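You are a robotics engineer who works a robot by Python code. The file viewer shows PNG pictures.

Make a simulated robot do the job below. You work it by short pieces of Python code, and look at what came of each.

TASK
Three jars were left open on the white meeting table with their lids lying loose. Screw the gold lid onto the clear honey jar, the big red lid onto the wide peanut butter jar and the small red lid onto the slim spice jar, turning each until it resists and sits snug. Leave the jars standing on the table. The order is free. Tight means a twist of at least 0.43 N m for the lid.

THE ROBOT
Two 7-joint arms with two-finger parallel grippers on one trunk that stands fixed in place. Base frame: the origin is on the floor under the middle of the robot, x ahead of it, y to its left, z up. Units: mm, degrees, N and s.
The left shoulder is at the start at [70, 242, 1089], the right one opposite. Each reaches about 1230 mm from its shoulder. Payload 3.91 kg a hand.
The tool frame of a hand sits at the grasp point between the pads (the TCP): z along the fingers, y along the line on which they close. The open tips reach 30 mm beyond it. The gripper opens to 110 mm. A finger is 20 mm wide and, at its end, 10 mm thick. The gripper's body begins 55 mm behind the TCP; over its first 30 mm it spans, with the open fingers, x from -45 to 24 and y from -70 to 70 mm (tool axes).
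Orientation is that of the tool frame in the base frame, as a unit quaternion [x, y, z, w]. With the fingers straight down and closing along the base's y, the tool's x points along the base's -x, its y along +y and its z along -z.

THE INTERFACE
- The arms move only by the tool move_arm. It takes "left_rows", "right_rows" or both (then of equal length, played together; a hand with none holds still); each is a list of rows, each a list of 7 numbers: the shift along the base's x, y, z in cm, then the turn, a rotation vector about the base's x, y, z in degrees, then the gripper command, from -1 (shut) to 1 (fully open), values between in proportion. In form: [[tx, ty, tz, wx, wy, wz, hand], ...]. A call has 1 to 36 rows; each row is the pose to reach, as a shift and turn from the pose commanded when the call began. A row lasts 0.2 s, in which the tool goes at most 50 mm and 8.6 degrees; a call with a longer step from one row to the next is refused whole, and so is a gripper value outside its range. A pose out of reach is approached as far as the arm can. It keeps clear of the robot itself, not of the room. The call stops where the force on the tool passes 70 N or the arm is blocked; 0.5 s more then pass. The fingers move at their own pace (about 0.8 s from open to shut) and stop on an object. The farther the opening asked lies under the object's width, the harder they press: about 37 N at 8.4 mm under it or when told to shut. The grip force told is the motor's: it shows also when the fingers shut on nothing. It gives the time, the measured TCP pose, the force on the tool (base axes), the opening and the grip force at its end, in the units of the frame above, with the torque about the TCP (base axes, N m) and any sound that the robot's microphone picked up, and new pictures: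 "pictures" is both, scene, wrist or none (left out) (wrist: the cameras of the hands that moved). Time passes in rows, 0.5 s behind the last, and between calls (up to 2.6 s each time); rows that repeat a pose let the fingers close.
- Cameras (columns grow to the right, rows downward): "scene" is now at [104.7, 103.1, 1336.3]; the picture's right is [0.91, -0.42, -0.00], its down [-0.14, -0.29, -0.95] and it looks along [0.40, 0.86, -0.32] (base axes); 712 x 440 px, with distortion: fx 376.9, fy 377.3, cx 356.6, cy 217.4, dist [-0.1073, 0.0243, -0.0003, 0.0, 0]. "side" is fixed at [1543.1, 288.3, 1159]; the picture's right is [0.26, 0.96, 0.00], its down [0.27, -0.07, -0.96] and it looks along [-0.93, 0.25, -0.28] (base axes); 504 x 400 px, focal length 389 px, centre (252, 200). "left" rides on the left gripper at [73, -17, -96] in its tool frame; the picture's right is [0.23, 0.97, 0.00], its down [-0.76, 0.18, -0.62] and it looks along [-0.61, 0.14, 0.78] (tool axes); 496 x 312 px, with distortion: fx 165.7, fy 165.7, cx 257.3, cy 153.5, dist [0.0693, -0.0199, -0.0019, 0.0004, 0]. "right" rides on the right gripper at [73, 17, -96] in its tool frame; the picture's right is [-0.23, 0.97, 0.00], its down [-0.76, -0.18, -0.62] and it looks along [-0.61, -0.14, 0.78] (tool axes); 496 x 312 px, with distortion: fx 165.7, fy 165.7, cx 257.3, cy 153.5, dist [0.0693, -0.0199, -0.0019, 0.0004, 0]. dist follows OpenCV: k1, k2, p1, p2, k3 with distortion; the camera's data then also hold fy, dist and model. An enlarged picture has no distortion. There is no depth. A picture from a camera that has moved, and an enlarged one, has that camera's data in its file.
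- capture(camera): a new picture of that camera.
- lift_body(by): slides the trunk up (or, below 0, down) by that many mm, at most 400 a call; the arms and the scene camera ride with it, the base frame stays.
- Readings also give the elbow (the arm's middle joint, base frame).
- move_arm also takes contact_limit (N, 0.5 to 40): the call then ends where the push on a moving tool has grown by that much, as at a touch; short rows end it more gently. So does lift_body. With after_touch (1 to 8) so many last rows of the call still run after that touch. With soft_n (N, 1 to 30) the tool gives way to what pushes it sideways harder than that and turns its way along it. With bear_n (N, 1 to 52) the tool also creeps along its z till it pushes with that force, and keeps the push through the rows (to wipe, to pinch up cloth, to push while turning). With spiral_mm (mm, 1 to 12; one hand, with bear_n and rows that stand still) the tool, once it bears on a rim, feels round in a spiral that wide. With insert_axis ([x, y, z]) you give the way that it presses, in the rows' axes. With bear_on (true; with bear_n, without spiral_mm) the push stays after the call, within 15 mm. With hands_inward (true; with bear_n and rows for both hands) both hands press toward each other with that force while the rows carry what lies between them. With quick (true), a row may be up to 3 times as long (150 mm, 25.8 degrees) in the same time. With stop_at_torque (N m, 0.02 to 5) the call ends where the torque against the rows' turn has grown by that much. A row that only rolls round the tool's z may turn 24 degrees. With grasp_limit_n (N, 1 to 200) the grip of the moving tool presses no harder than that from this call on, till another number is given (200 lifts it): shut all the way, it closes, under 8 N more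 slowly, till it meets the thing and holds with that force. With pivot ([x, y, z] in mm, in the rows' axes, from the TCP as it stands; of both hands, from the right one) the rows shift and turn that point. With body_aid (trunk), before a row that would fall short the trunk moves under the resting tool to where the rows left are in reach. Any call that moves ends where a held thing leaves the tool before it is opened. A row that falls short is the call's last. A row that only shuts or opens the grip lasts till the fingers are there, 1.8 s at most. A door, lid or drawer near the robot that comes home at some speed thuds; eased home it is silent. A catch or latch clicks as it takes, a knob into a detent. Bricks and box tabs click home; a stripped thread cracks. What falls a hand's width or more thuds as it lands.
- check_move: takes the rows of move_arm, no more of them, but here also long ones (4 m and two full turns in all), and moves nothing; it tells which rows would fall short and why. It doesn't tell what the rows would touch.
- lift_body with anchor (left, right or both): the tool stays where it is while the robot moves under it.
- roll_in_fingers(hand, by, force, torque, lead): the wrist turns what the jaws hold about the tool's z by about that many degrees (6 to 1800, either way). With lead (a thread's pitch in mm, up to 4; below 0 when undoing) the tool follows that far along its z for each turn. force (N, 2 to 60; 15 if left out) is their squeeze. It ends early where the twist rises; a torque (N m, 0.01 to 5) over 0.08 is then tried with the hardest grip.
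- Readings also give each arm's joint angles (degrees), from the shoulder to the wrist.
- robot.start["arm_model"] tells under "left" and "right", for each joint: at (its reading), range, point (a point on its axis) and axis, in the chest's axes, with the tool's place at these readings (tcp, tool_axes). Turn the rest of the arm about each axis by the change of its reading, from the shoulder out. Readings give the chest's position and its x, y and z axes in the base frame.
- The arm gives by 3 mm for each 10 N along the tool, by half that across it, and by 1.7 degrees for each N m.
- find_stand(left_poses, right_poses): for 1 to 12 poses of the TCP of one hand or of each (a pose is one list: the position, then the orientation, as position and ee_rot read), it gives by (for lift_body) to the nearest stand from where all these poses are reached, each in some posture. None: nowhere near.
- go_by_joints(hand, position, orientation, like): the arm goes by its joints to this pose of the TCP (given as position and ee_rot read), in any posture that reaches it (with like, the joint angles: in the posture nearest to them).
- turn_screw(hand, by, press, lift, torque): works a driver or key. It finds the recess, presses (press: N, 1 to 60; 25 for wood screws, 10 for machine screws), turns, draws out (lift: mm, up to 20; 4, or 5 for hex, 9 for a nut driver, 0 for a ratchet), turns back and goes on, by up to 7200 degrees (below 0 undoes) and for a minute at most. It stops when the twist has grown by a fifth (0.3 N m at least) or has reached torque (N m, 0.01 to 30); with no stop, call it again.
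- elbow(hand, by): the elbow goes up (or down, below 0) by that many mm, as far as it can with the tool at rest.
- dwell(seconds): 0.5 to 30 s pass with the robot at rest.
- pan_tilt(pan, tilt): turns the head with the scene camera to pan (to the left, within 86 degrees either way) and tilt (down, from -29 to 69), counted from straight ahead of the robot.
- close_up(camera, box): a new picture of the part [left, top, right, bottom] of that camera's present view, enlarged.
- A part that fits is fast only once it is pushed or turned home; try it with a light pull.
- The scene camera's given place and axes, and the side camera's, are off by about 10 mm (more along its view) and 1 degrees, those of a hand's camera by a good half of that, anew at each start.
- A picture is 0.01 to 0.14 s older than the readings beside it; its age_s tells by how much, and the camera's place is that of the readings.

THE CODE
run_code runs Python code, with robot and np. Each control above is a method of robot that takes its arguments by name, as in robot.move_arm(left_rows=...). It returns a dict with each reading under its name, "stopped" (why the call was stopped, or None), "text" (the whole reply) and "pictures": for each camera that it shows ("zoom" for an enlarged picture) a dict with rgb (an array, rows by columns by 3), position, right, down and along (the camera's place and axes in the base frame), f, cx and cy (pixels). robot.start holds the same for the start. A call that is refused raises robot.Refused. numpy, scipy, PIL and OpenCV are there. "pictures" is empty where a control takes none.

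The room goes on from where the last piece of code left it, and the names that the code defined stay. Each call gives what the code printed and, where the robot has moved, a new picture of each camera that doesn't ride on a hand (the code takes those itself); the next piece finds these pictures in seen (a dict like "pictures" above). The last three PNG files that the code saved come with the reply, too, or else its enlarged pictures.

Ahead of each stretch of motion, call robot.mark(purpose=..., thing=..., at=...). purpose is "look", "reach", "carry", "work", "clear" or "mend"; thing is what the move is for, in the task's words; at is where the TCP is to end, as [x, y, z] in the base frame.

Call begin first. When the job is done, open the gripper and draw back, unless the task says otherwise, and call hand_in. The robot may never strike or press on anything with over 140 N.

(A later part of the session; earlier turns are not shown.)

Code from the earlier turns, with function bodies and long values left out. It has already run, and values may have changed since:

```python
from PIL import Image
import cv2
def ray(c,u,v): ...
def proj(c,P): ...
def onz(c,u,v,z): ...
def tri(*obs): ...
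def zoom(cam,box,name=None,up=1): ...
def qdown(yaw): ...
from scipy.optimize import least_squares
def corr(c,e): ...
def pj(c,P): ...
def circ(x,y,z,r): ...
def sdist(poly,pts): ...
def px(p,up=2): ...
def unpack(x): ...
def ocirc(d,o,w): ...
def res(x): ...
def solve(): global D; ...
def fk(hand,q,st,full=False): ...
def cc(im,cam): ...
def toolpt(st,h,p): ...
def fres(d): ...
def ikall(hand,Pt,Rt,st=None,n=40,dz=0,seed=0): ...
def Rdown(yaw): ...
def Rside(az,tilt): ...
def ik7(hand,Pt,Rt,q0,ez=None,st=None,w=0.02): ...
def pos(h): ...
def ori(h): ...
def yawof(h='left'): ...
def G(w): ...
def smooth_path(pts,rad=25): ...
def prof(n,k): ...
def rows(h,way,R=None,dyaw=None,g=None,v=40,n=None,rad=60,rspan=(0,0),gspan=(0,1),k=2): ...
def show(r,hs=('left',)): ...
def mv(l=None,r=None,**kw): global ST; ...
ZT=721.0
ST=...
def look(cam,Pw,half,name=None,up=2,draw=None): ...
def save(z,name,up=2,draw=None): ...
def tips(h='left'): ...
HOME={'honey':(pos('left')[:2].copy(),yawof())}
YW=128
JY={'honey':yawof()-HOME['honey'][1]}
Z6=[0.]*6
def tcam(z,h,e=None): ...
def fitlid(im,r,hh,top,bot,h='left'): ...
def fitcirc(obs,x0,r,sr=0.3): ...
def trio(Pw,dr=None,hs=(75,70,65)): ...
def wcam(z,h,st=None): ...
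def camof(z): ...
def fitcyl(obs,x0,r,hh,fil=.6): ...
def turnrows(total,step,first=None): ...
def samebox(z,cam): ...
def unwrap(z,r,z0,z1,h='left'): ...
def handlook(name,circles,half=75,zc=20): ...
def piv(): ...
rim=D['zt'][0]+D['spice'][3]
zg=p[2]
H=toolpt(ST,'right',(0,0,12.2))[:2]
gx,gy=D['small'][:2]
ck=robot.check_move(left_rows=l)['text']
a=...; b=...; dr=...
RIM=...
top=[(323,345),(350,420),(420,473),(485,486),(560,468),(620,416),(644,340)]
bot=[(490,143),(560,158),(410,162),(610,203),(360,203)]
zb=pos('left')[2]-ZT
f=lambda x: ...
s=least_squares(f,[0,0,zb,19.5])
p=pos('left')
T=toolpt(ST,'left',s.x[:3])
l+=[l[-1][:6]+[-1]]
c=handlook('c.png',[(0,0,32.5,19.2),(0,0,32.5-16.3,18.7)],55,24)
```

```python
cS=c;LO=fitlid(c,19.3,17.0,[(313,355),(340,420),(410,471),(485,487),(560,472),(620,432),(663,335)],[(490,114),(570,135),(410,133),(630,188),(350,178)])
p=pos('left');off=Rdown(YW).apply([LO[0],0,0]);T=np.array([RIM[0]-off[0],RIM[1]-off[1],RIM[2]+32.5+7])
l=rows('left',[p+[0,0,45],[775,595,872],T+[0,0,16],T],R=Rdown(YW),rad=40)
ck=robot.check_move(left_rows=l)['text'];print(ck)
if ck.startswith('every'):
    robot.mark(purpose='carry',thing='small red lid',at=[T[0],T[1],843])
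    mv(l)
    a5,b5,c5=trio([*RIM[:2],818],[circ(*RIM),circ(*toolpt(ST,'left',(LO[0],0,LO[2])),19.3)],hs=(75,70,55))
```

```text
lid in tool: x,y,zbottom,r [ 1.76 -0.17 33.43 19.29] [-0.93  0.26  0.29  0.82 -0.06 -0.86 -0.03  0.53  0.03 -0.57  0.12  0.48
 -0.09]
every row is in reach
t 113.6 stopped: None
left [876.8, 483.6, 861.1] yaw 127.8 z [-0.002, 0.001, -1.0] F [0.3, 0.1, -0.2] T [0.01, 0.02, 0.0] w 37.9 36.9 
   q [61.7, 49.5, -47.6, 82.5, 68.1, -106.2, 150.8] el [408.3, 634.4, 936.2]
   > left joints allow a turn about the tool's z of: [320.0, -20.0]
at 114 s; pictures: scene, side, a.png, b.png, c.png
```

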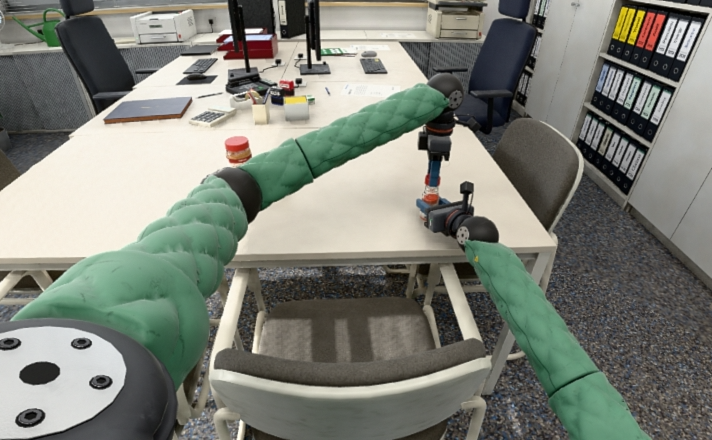

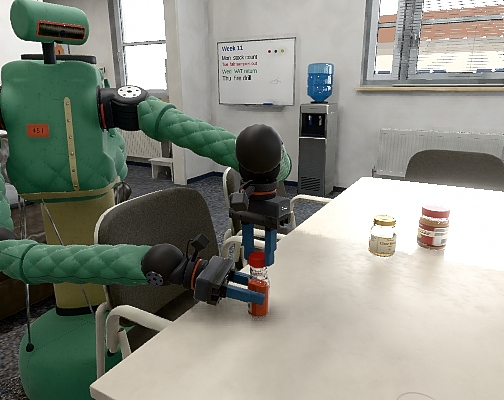

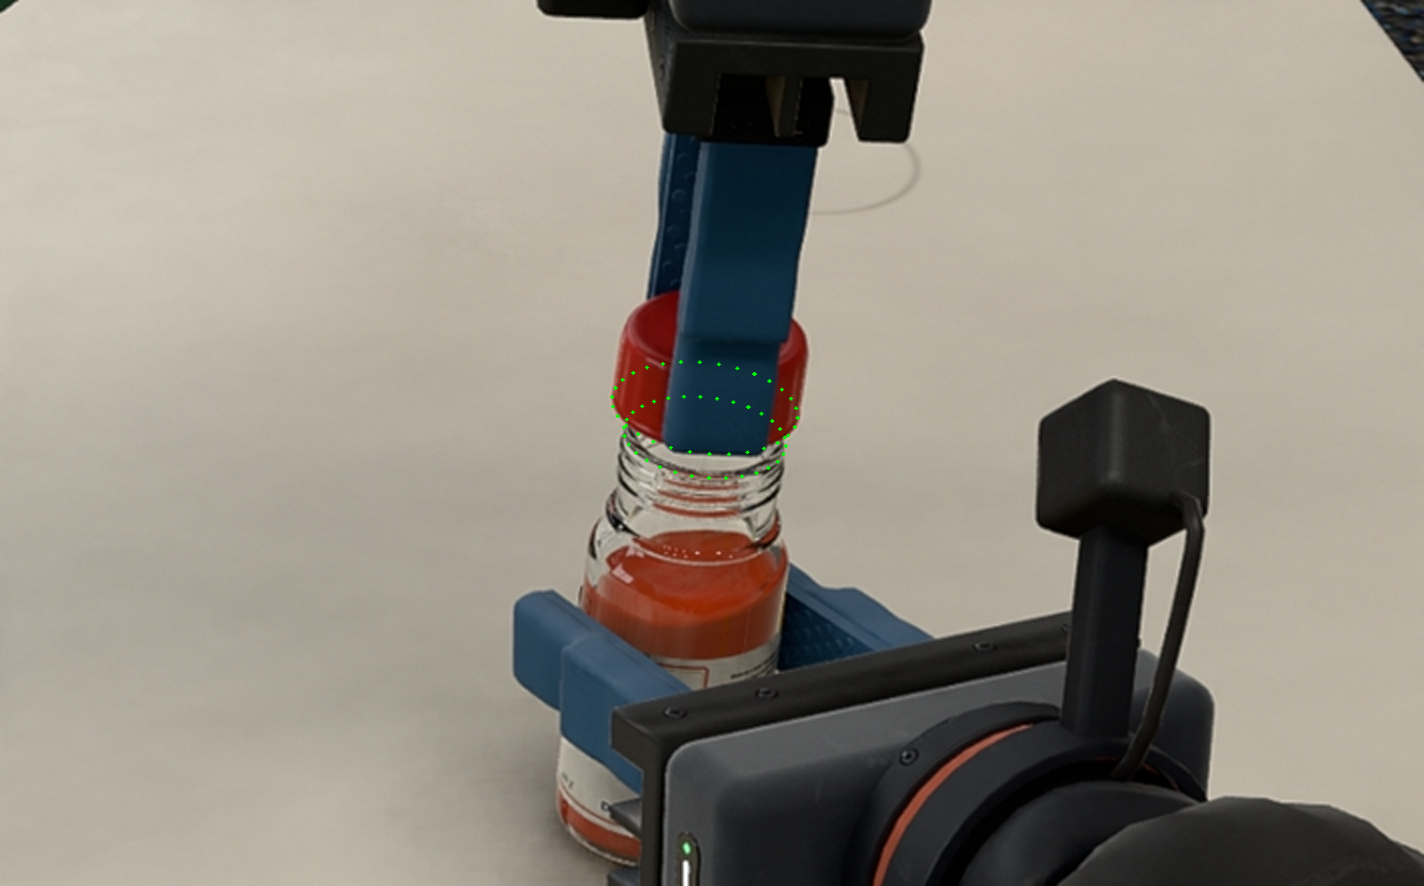

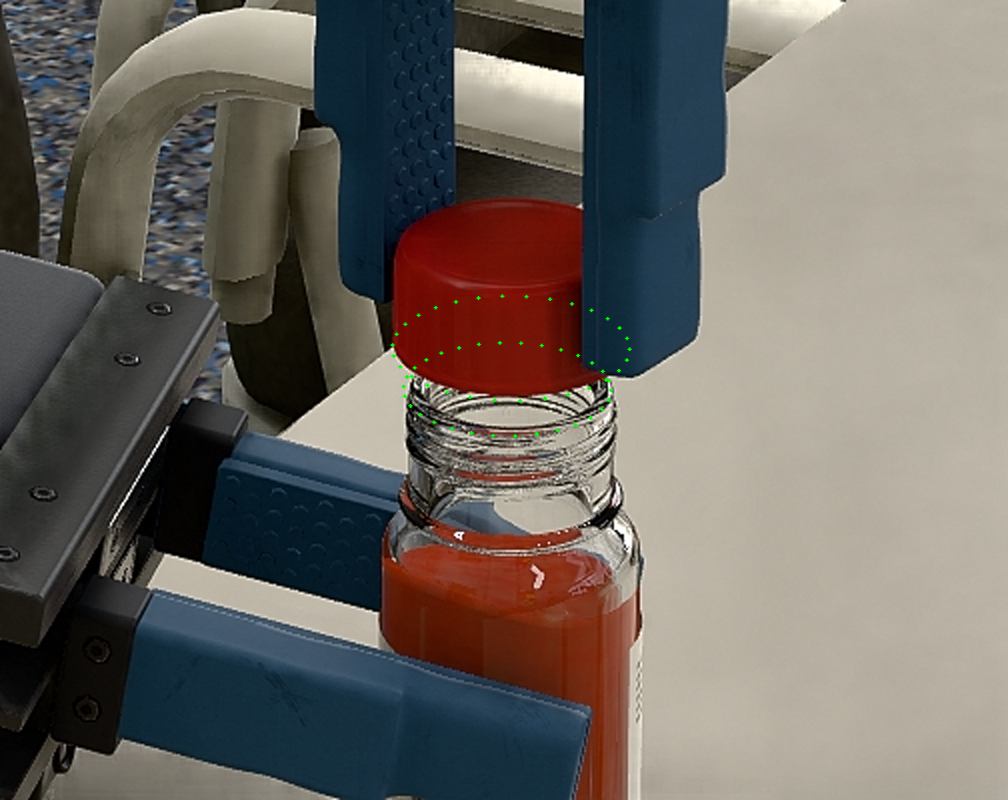

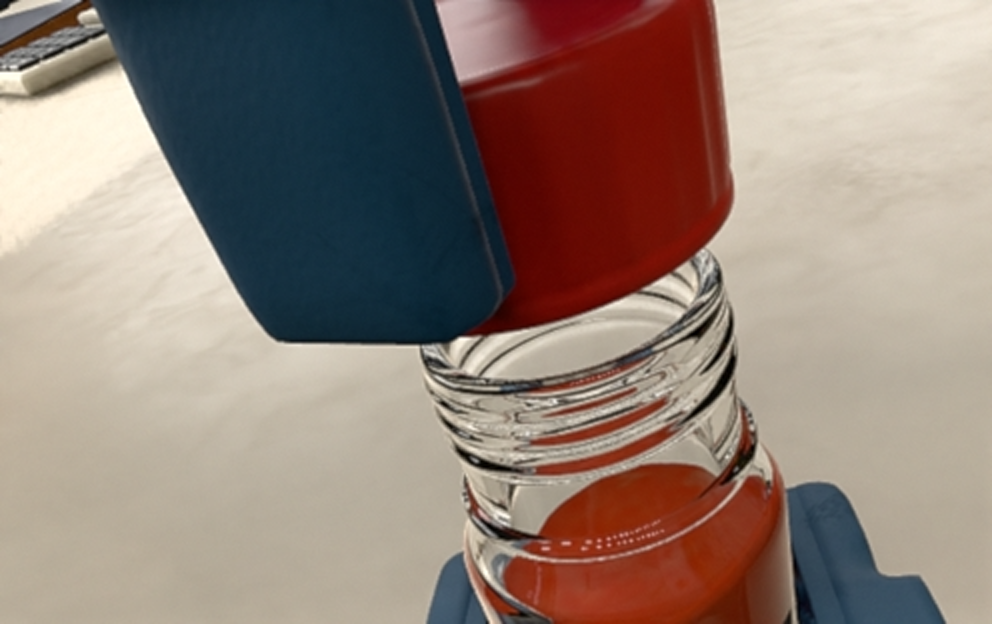

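```python
Lp=fitcyl([(a5,'b',[(613,400),(799,413),(640,432),(780,439)]),(a5,'t',[(670,292),(635,310),(800,328)]),(b5,'b',[(393,343),(430,380),(510,396),(570,388)]),(b5,'t',[(510,198),(440,209),(570,205)])],[878,482,828],19.3,17.0,1.0)
Jp=fitcyl([(a5,'b',[(607,508),(781,524),(690,559),(750,553)]),(b5,'b',[(398,500),(624,500),(510,552),(600,532),(420,530)])],[878,482,800],18.3,0)
d=Jp[:2]-Lp[:2];print(d);assert np.linalg.norm(d)<2
robot.mark(purpose='carry',thing='small red lid',at=[*(pos('left')[:2]+d),843])
mv([[*(d/10),-z,0,0,0,-1] for z in (.4,.8,1.2,1.5,1.8,2.1,2.4)],contact_limit=6);show(ST,['right'])
a6,b6,c6=trio([*RIM[:2],818],[circ(*RIM)],hs=(75,70,55))
```

```text
cyl [877.77 482.2  829.09  19.44] rms 1.18
cyl [879.14 481.92 800.97  18.35] rms 0.42
[ 1.37 -0.28]
t 115.7 stopped: stopped in row 7 (left hand): the force on the tool changed by as much as was asked; the commanded pose now lies on the row's line, as far along as the tool got
left [878.2, 482.2, 842.6] yaw 127.8 z [-0.001, -0.002, -1.0] F [0.5, -1.2, 0.5] T [-0.11, 0.01, -0.03] w 37.9 37.0 
   q [60.5, 49.2, -47.5, 82.1, 67.6, -105.0, 150.5] el [408.4, 635.4, 928.2]
   > left joints allow a turn about the tool's z of: [320.0, -30.0]
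   > stopped in row 7 (left hand): the force on the tool changed by as much as was asked; the commanded pose now lies on the row's line, as far along as the tool got
t 115.7 stopped: stopped in row 7 (left hand): the force on the tool changed by as much as was asked; the commanded pose now lies on the row's line, as far along as the tool got
right [872.6, 470.2, 772.5] yaw -116.4 z [0.45, 0.875, -0.18] F [-1.9, 0.0, 2.4] T [0.07, 0.01, 0.02] w 42.1 36.1 
   q [51.0, -11.2, -59.2, 61.0, -125.3, 18.7, -17.5] el [487.8, -105.0, 774.6]
   > left joints allow a turn about the tool's z of: [320.0, -30.0]
   > stopped in row 7 (left hand): the force on the tool changed by as much as was asked; the commanded pose now lies on the row's line, as far along as the tool got
at 116 s; pictures: scene, side, a.png, b.png, c.png
```

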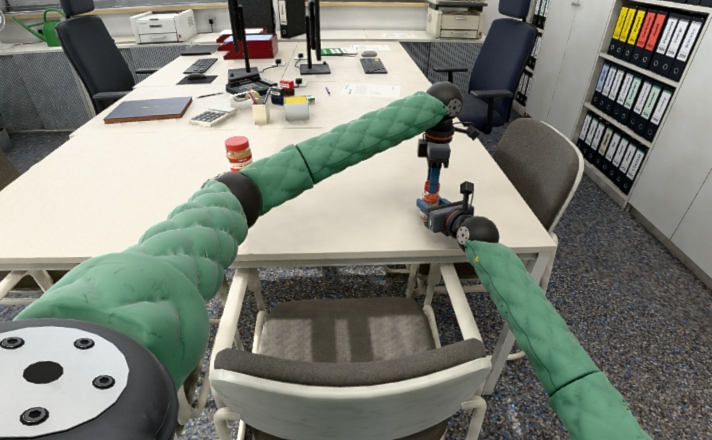

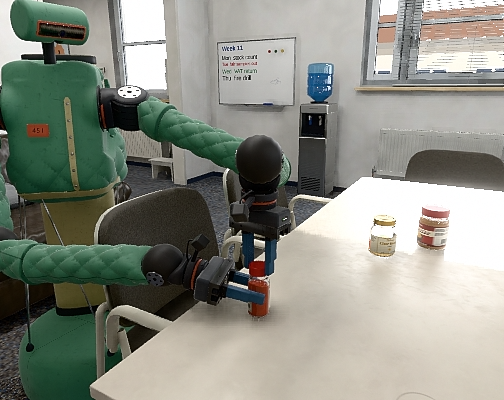

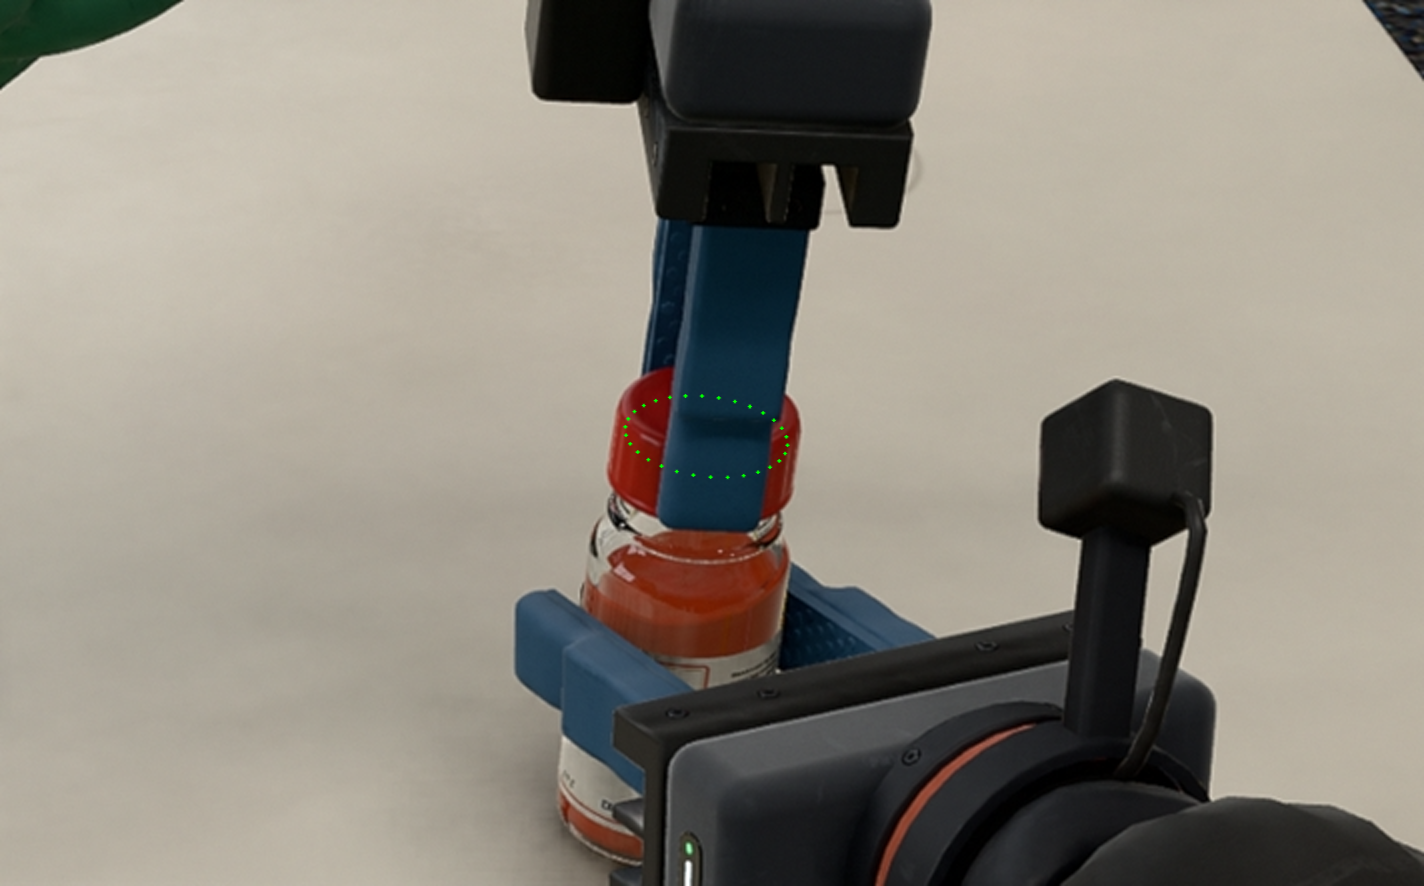

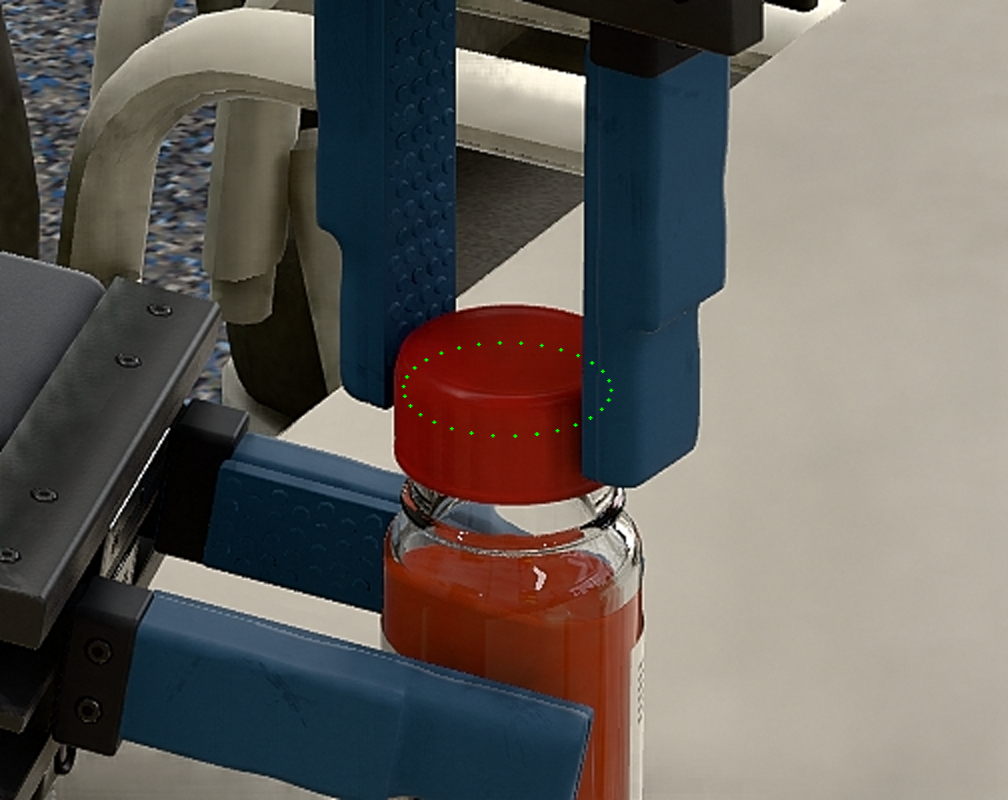

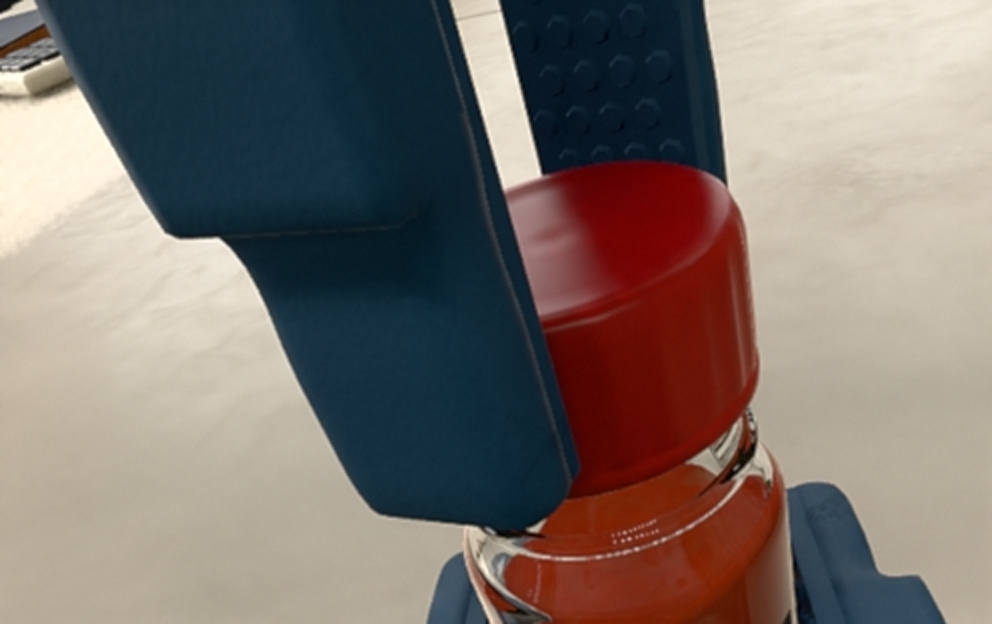

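```python
l=turnrows(236,10,6)+[[0,0,0,0,0,-float(x),-1] for x in (244,250,255,259,263,266)]
ck=robot.check_move(left_rows=l)['text'];print(ck)
if ck.startswith('every'):
    robot.mark(purpose='work',thing='small red lid',at=list(pos('left')-[0,0,3]))
    mv(l,bear_n=6,stop_at_torque=0.6,pivot=piv());show(ST,['right'])
    a7,b7,c7=trio([*RIM[:2],805],None,hs=(75,70,60))
```

```text
every row is in reach
t 122.3 stopped: None
left [878.8, 481.0, 839.9] yaw -137.2 z [0.003, -0.003, -1.0] F [0.9, 0.1, 6.0] T [0.01, 0.01, 0.39] w 37.9 37.3 
   q [68.5, 52.9, -61.9, 82.1, 75.4, -98.0, -112.1] el [403.6, 650.3, 975.4]
   > left joints allow a turn about the tool's z of: [60.0, -290.0]
t 122.3 stopped: None
right [872.8, 470.0, 772.5] yaw -117.3 z [0.461, 0.869, -0.177] F [-5.1, -0.4, 1.4] T [0.08, 0.04, -0.33] w 42.1 36.7 
   q [50.4, -11.6, -58.3, 61.1, -127.6, 18.9, -16.4] el [483.6, -103.2, 769.3]
   > left joints allow a turn about the tool's z of: [60.0, -290.0]
at 122 s; pictures: scene, side, a.png, b.png, c.png
```

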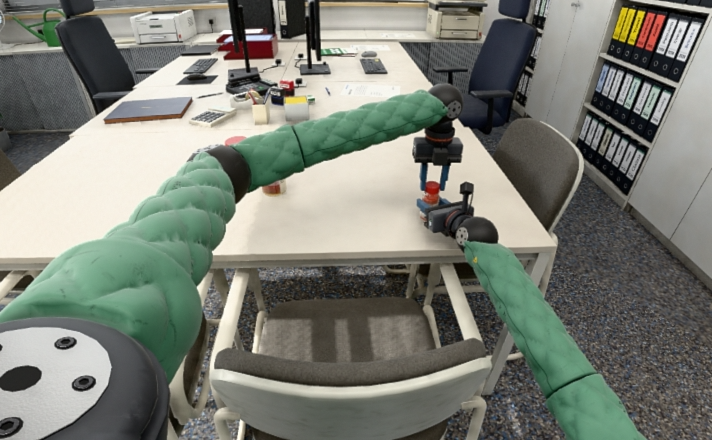

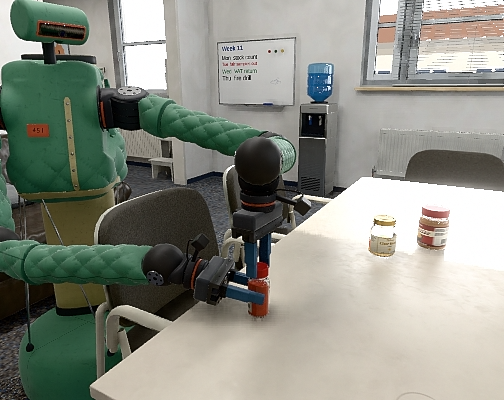

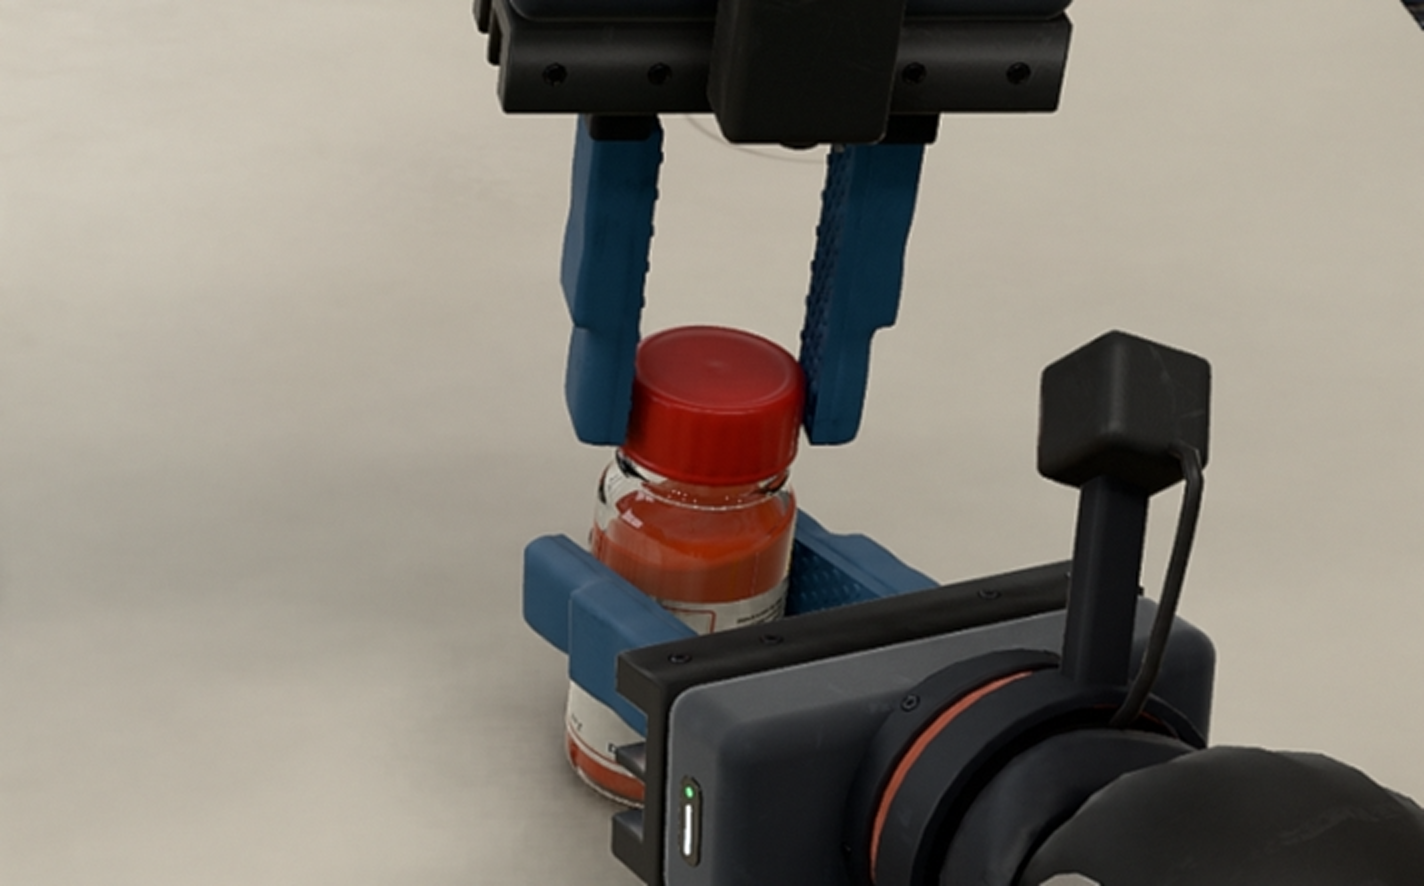

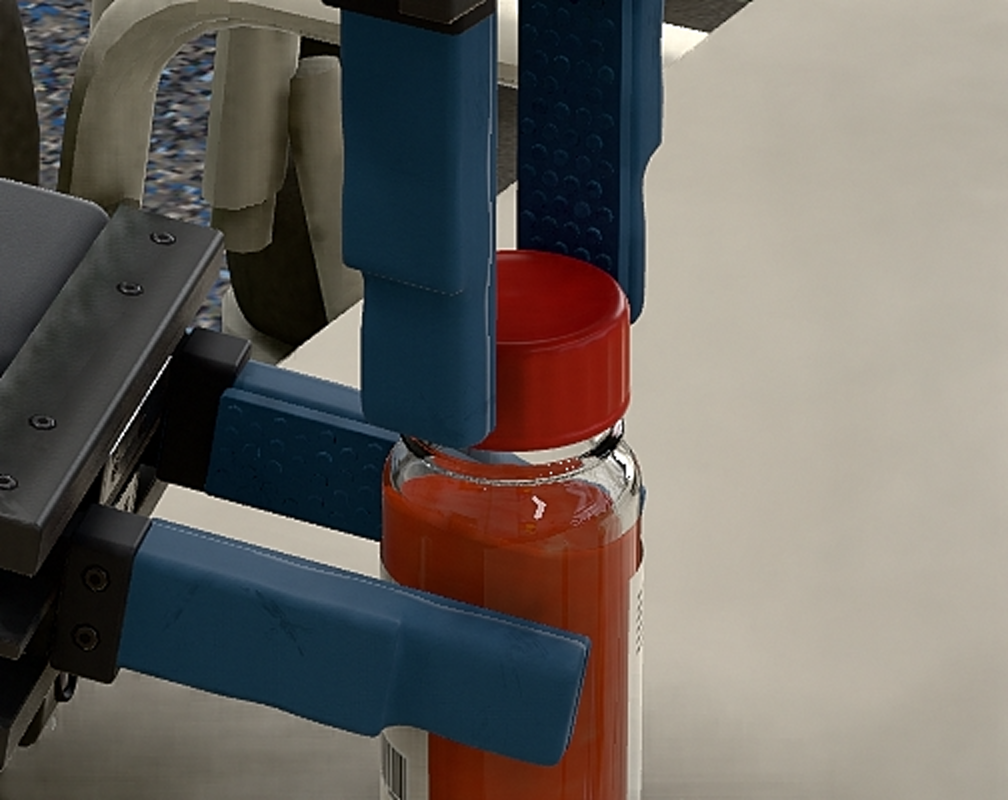

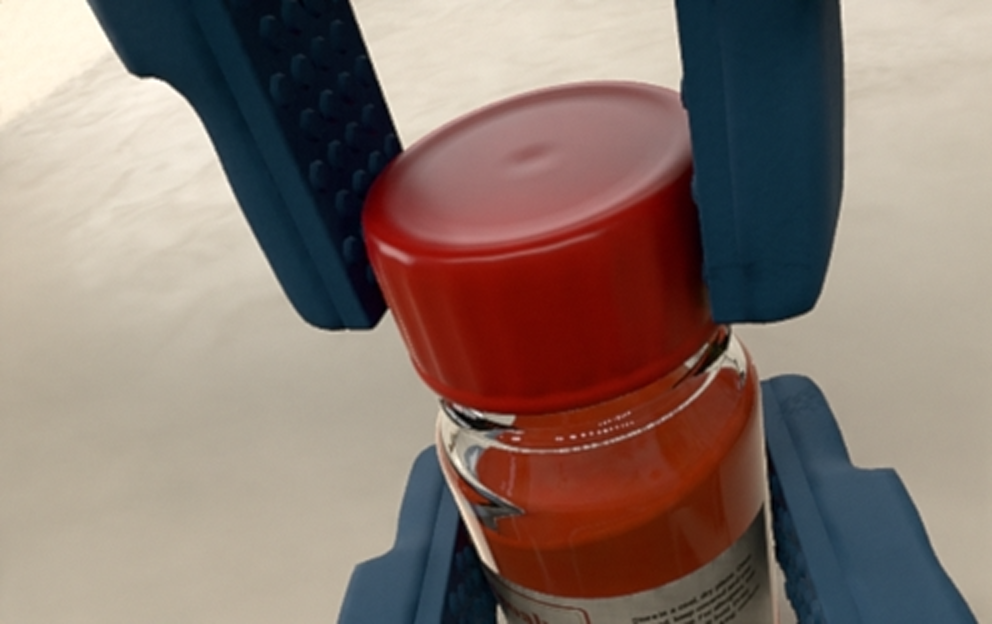

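```python
robot.mark(purpose='work',thing='small red lid',at=list(pos('left')))
mv(turnrows(14,3.5),pivot=piv());show(ST,['right'])
a8,b8,c8=trio([*RIM[:2],805],None,hs=(75,70,60))
```

```text
t 123.5 stopped: None
left [878.7, 480.6, 839.9] yaw -151.1 z [0.002, -0.01, -1.0] F [2.5, -3.0, 4.0] T [-0.12, 0.09, 0.47] w 37.9 37.3 
   q [68.8, 53.0, -62.3, 82.2, 75.9, -97.6, -126.1] el [405.3, 654.6, 977.0]
   > left joints allow a turn about the tool's z of: [40.0, -310.0]
t 123.5 stopped: None
right [873.4, 470.9, 771.1] yaw -116.5 z [0.468, 0.866, -0.177] F [-5.3, 1.3, 2.1] T [-0.08, -0.01, -0.39] w 41.5 34.6 
   q [50.4, -11.7, -58.2, 61.0, -127.9, 18.9, -16.4] el [487.1, -102.0, 771.6]
   > left joints allow a turn about the tool's z of: [40.0, -310.0]
at 124 s; pictures: scene, side, a.png, b.png, c.png
```

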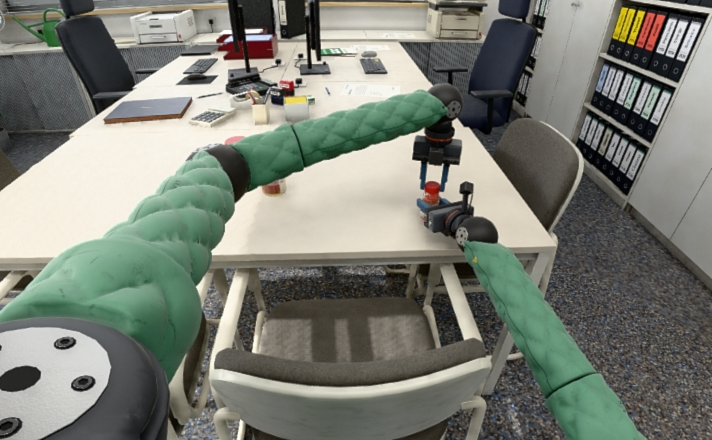

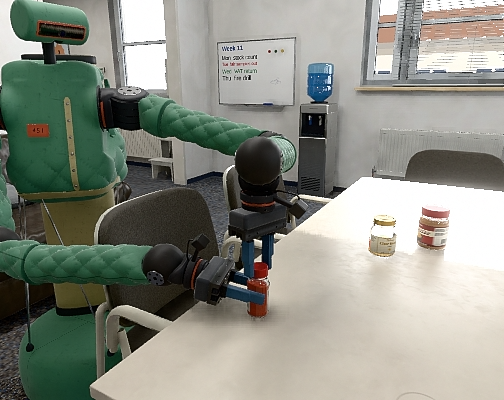

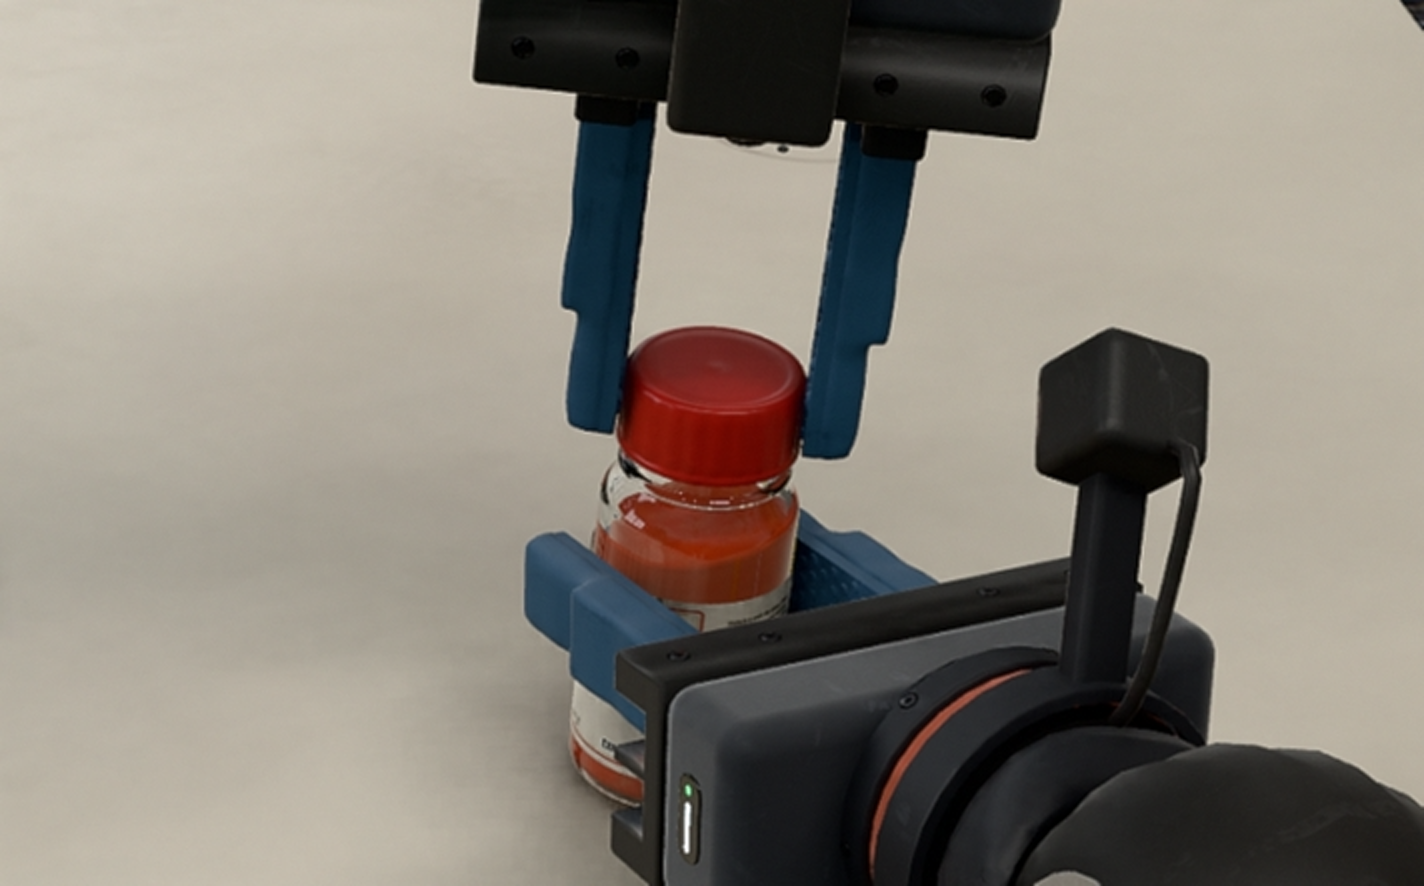

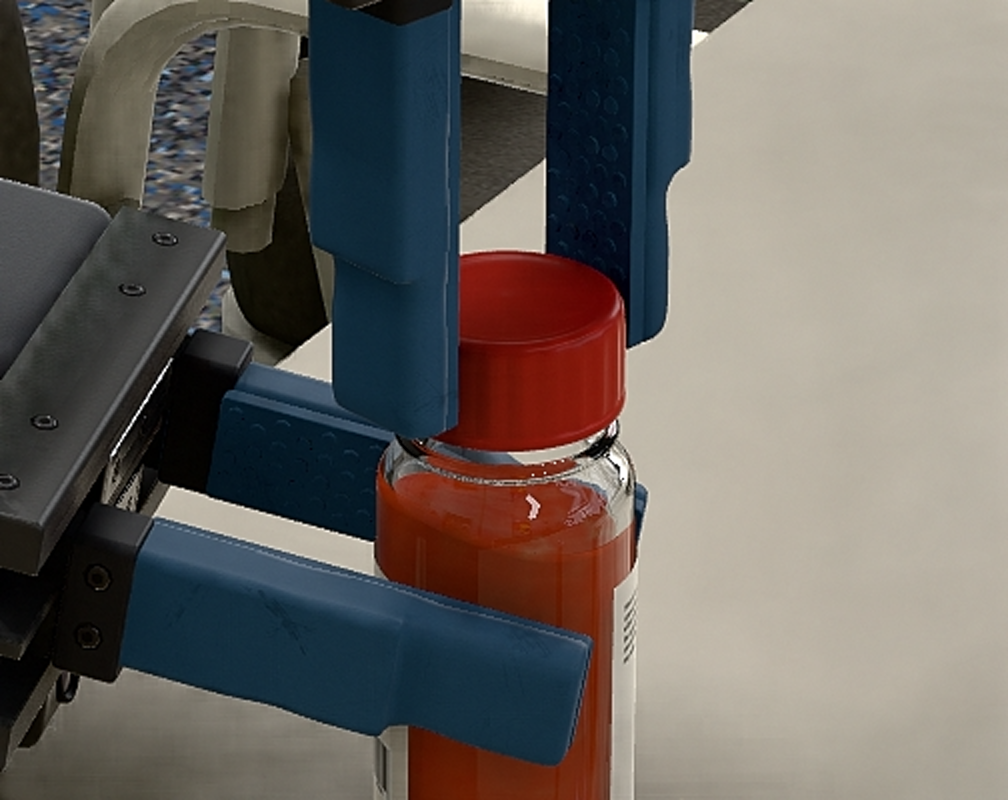

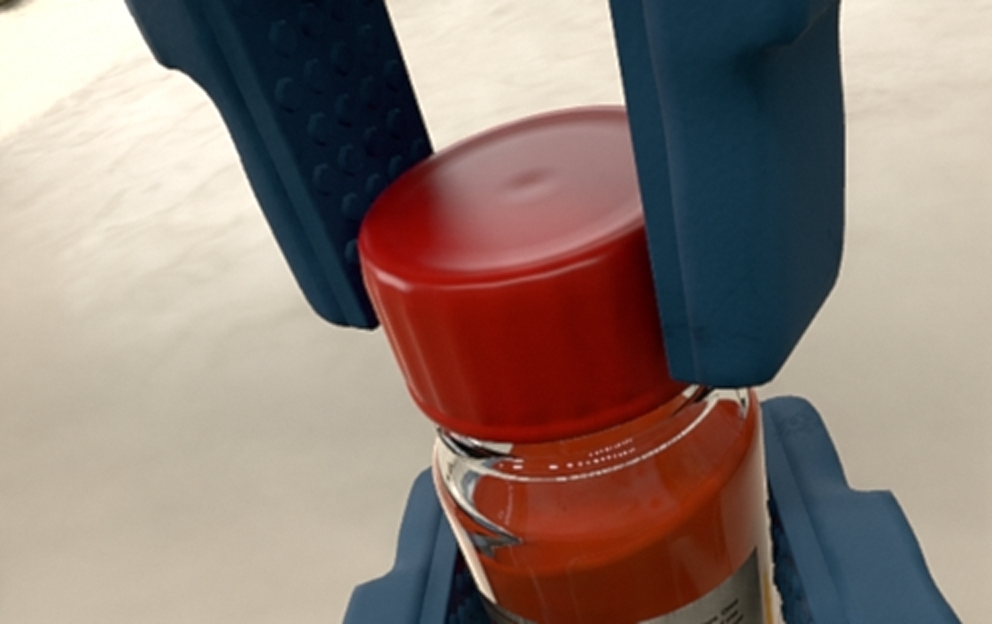

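```python
cS2=samebox(cS,'left')
robot.mark(purpose='work',thing='small red lid',at=list(pos('left')))
l=[[0,0,-.36,0,0,0,-1]]+[[0,0,-.36,0,0,-x,-1] for x in (4.,9.,14.)]
mv(l,pivot=piv());show(ST,['right'])
a9,b9,c9=trio([*RIM[:2],805],None,hs=(75,70,60))
cS3=samebox(cS,'left')
def unw(z,x0=1.8,r=19.3):
    an=np.radians(np.linspace(-70,70,1121));zz=np.linspace(16,36,200);AA,ZZ=np.meshgrid(an,zz)
    q=pj(tcam(z,'left'),np.stack([x0+r*np.cos(AA),r*np.sin(AA),ZZ],-1).reshape(-1,3)).reshape(200,-1,2).astype(np.float32)
    return np.clip(cv2.remap(np.ascontiguousarray(z['rgb']),q[...,0],q[...,1],cv2.INTER_CUBIC)*1.8,0,255).astype(np.uint8)
Image.fromarray(np.vstack([unw(cS),unw(cS2),unw(cS3)])).save('c.png')
```

```text
t 124.7 stopped: None
left [879.8, 480.5, 839.1] yaw -163.7 z [0.011, -0.005, -1.0] F [7.7, -2.7, 11.5] T [0.01, -0.18, 1.05] w 38.4 37.2 
   q [69.0, 53.1, -62.8, 82.2, 75.6, -97.1, -138.5] el [401.2, 658.1, 976.4]
   > left joints allow a turn about the tool's z of: [30.0, -320.0]
t 124.7 stopped: None
right [873.4, 470.7, 771.0] yaw -118.5 z [0.477, 0.861, -0.178] F [-10.4, 2.7, 3.6] T [-0.07, -0.03, -0.93] w 41.5 33.9 
   q [49.6, -12.2, -57.0, 61.1, -131.1, 19.4, -14.5] el [481.2, -97.6, 764.3]
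   > left joints allow a turn about the tool's z of: [30.0, -320.0]
at 125 s; pictures: scene, side, a.png, b.png, c.png
```

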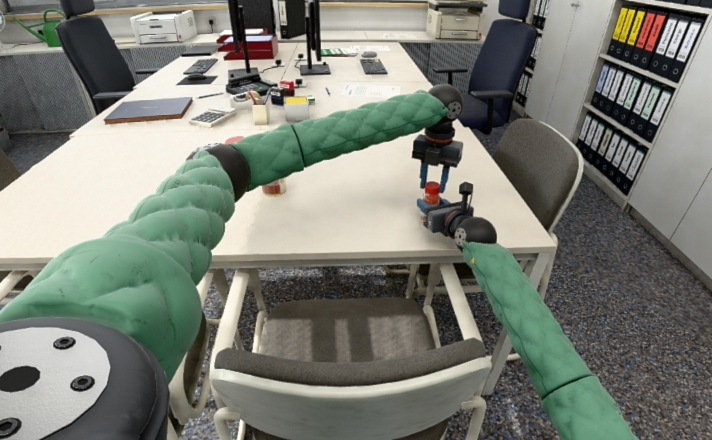

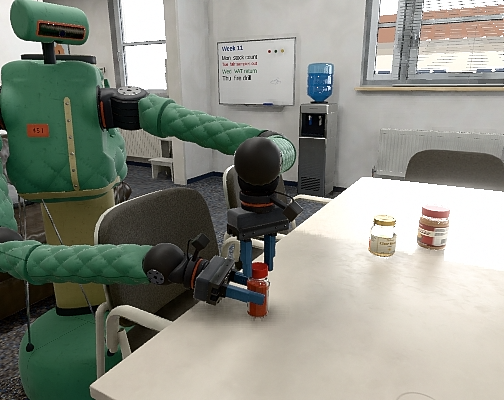

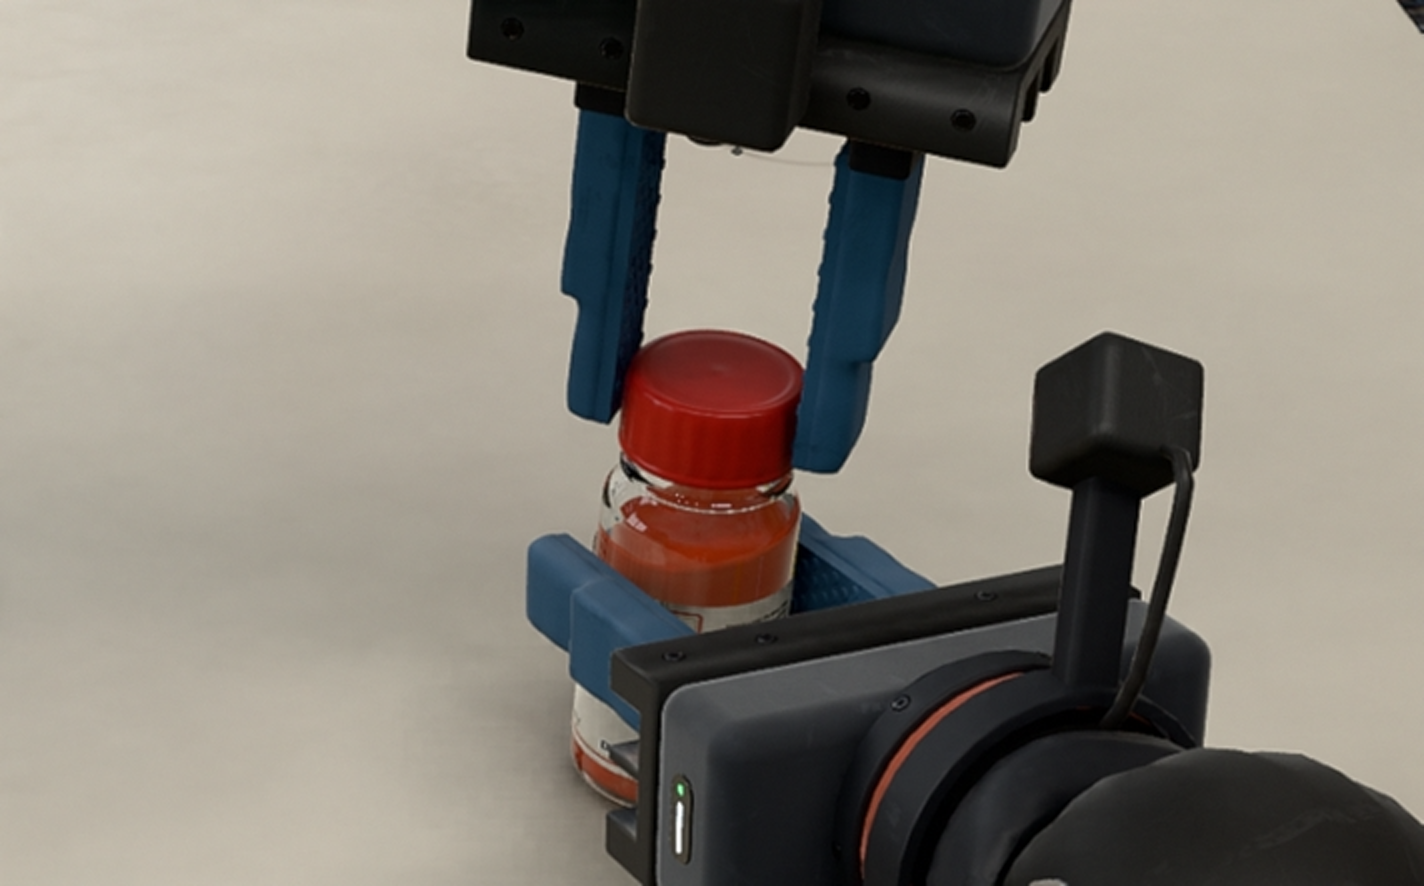

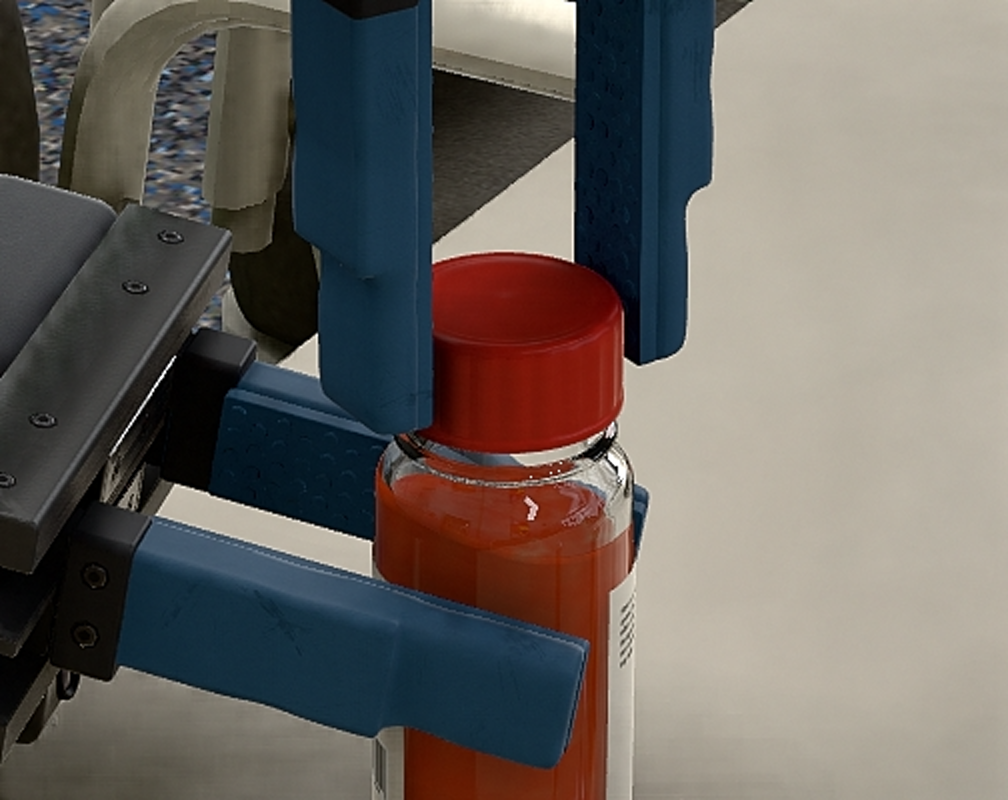

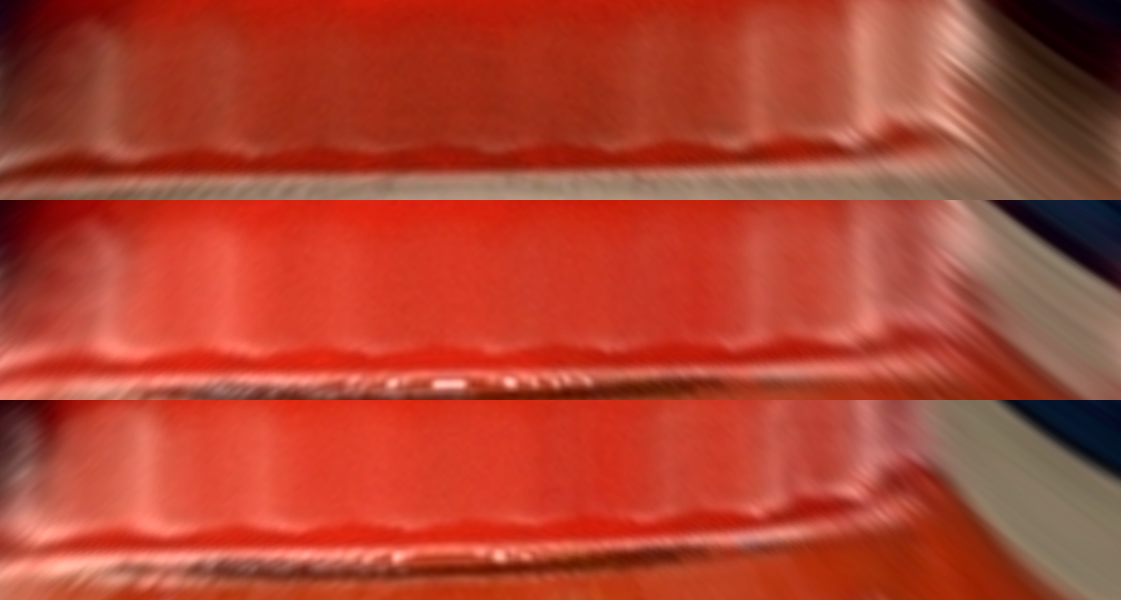

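```python
robot.mark(purpose='clear',thing='slim spice jar',at=list(pos('right')))
mv([[0,0,.36,0,0,0,-1]]*2,[Z6+[G(90)]]*2)
p=pos('left');hp=HOME['spice'][0]-[3,2];y0=yawof();ua=ori('right').apply([0,0,1])[:2];ua/=np.linalg.norm(ua)
l=rows('left',[p+[*(12*ua),22],[*(p[:2]+85*ua),p[2]+28],[*hp,p[2]+30],[*hp,p[2]+6]],R=Rdown(y0+196),dyaw=196,n=26,rspan=(1,0),rad=45)
for i in range(1,len(l)):
    v=np.array(l[i][3:6])
    if v[2]<0 and l[i-1][5]>90: l[i][3:6]=[float(x) for x in v-360*v/np.linalg.norm(v)]
l+=[l[-1][:2]+[0.2]+l[-1][3:],l[-1][:2]+[0.0]+l[-1][3:]]
pr=pos('right');r=[Z6+[G(90)]]*6+rows('right',[pr+[*(-20*ua),70],pr+[*(-70*ua),160]],n=12);r+=[r[-1]]*(len(l)-len(r))
ck=robot.check_move(left_rows=l,right_rows=r)['text'];print(ck)
if ck.startswith('every') and ST['right_width']>80:
    robot.mark(purpose='carry',thing='slim spice jar',at=[*hp,p[2]])
    mv(l,r)
    dr=[circ(*hp,ZT+3,21.3)]
    a=look('scene',[*hp,780],130,'a.png',draw=dr);b=look('side',[*hp,780],95,'b.png',draw=dr)
```

```text
t 126.2 stopped: None
left [877.2, 480.9, 840.4] yaw -166.2 z [0.005, -0.005, -1.0] F [1.2, -0.7, 3.0] T [0.04, -0.13, -0.08] w 38.0 36.7 
   q [69.1, 53.2, -62.9, 82.5, 75.8, -97.4, -140.8] el [404.0, 658.3, 977.3]
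right [874.7, 471.0, 770.9] yaw -117.6 z [0.479, 0.859, -0.181] F [-0.1, -0.3, 0.3] T [0.0, -0.02, 0.02] w 90.0 0.0 
   q [49.5, -12.1, -56.8, 61.3, -131.2, 19.6, -14.8] el [479.6, -101.2, 765.9]
   > left joints allow a turn about the tool's z of: [30.0, -320.0]
   > right joints allow a turn about the tool's z of: [40.0, -220.0]
every row is in reach
t 132.9 stopped: None
left [926.3, 811.9, 839.2] yaw 30.1 z [0.002, -0.006, -1.0] F [0.0, 0.2, 5.7] T [0.03, 0.08, -0.01] w 38.0 37.2 
   q [74.6, 46.5, -49.3, 33.3, 59.7, -95.8, 11.4] el [454.6, 615.7, 1008.9]
right [839.0, 408.3, 930.7] yaw -116.7 z [0.459, 0.87, -0.18] F [0.4, -0.5, 0.2] T [0.01, 0.0, 0.0] w 90.0 0.1 
   q [51.2, -6.7, -50.9, 82.0, -139.3, 37.0, -2.3] el [502.0, -151.3, 772.3]
   > left joints allow a turn about the tool's z of: [180.0, -160.0]
   > right joints allow a turn about the tool's z of: [40.0, -240.0]
at 133 s; pictures: scene, side, a.png, b.png
```

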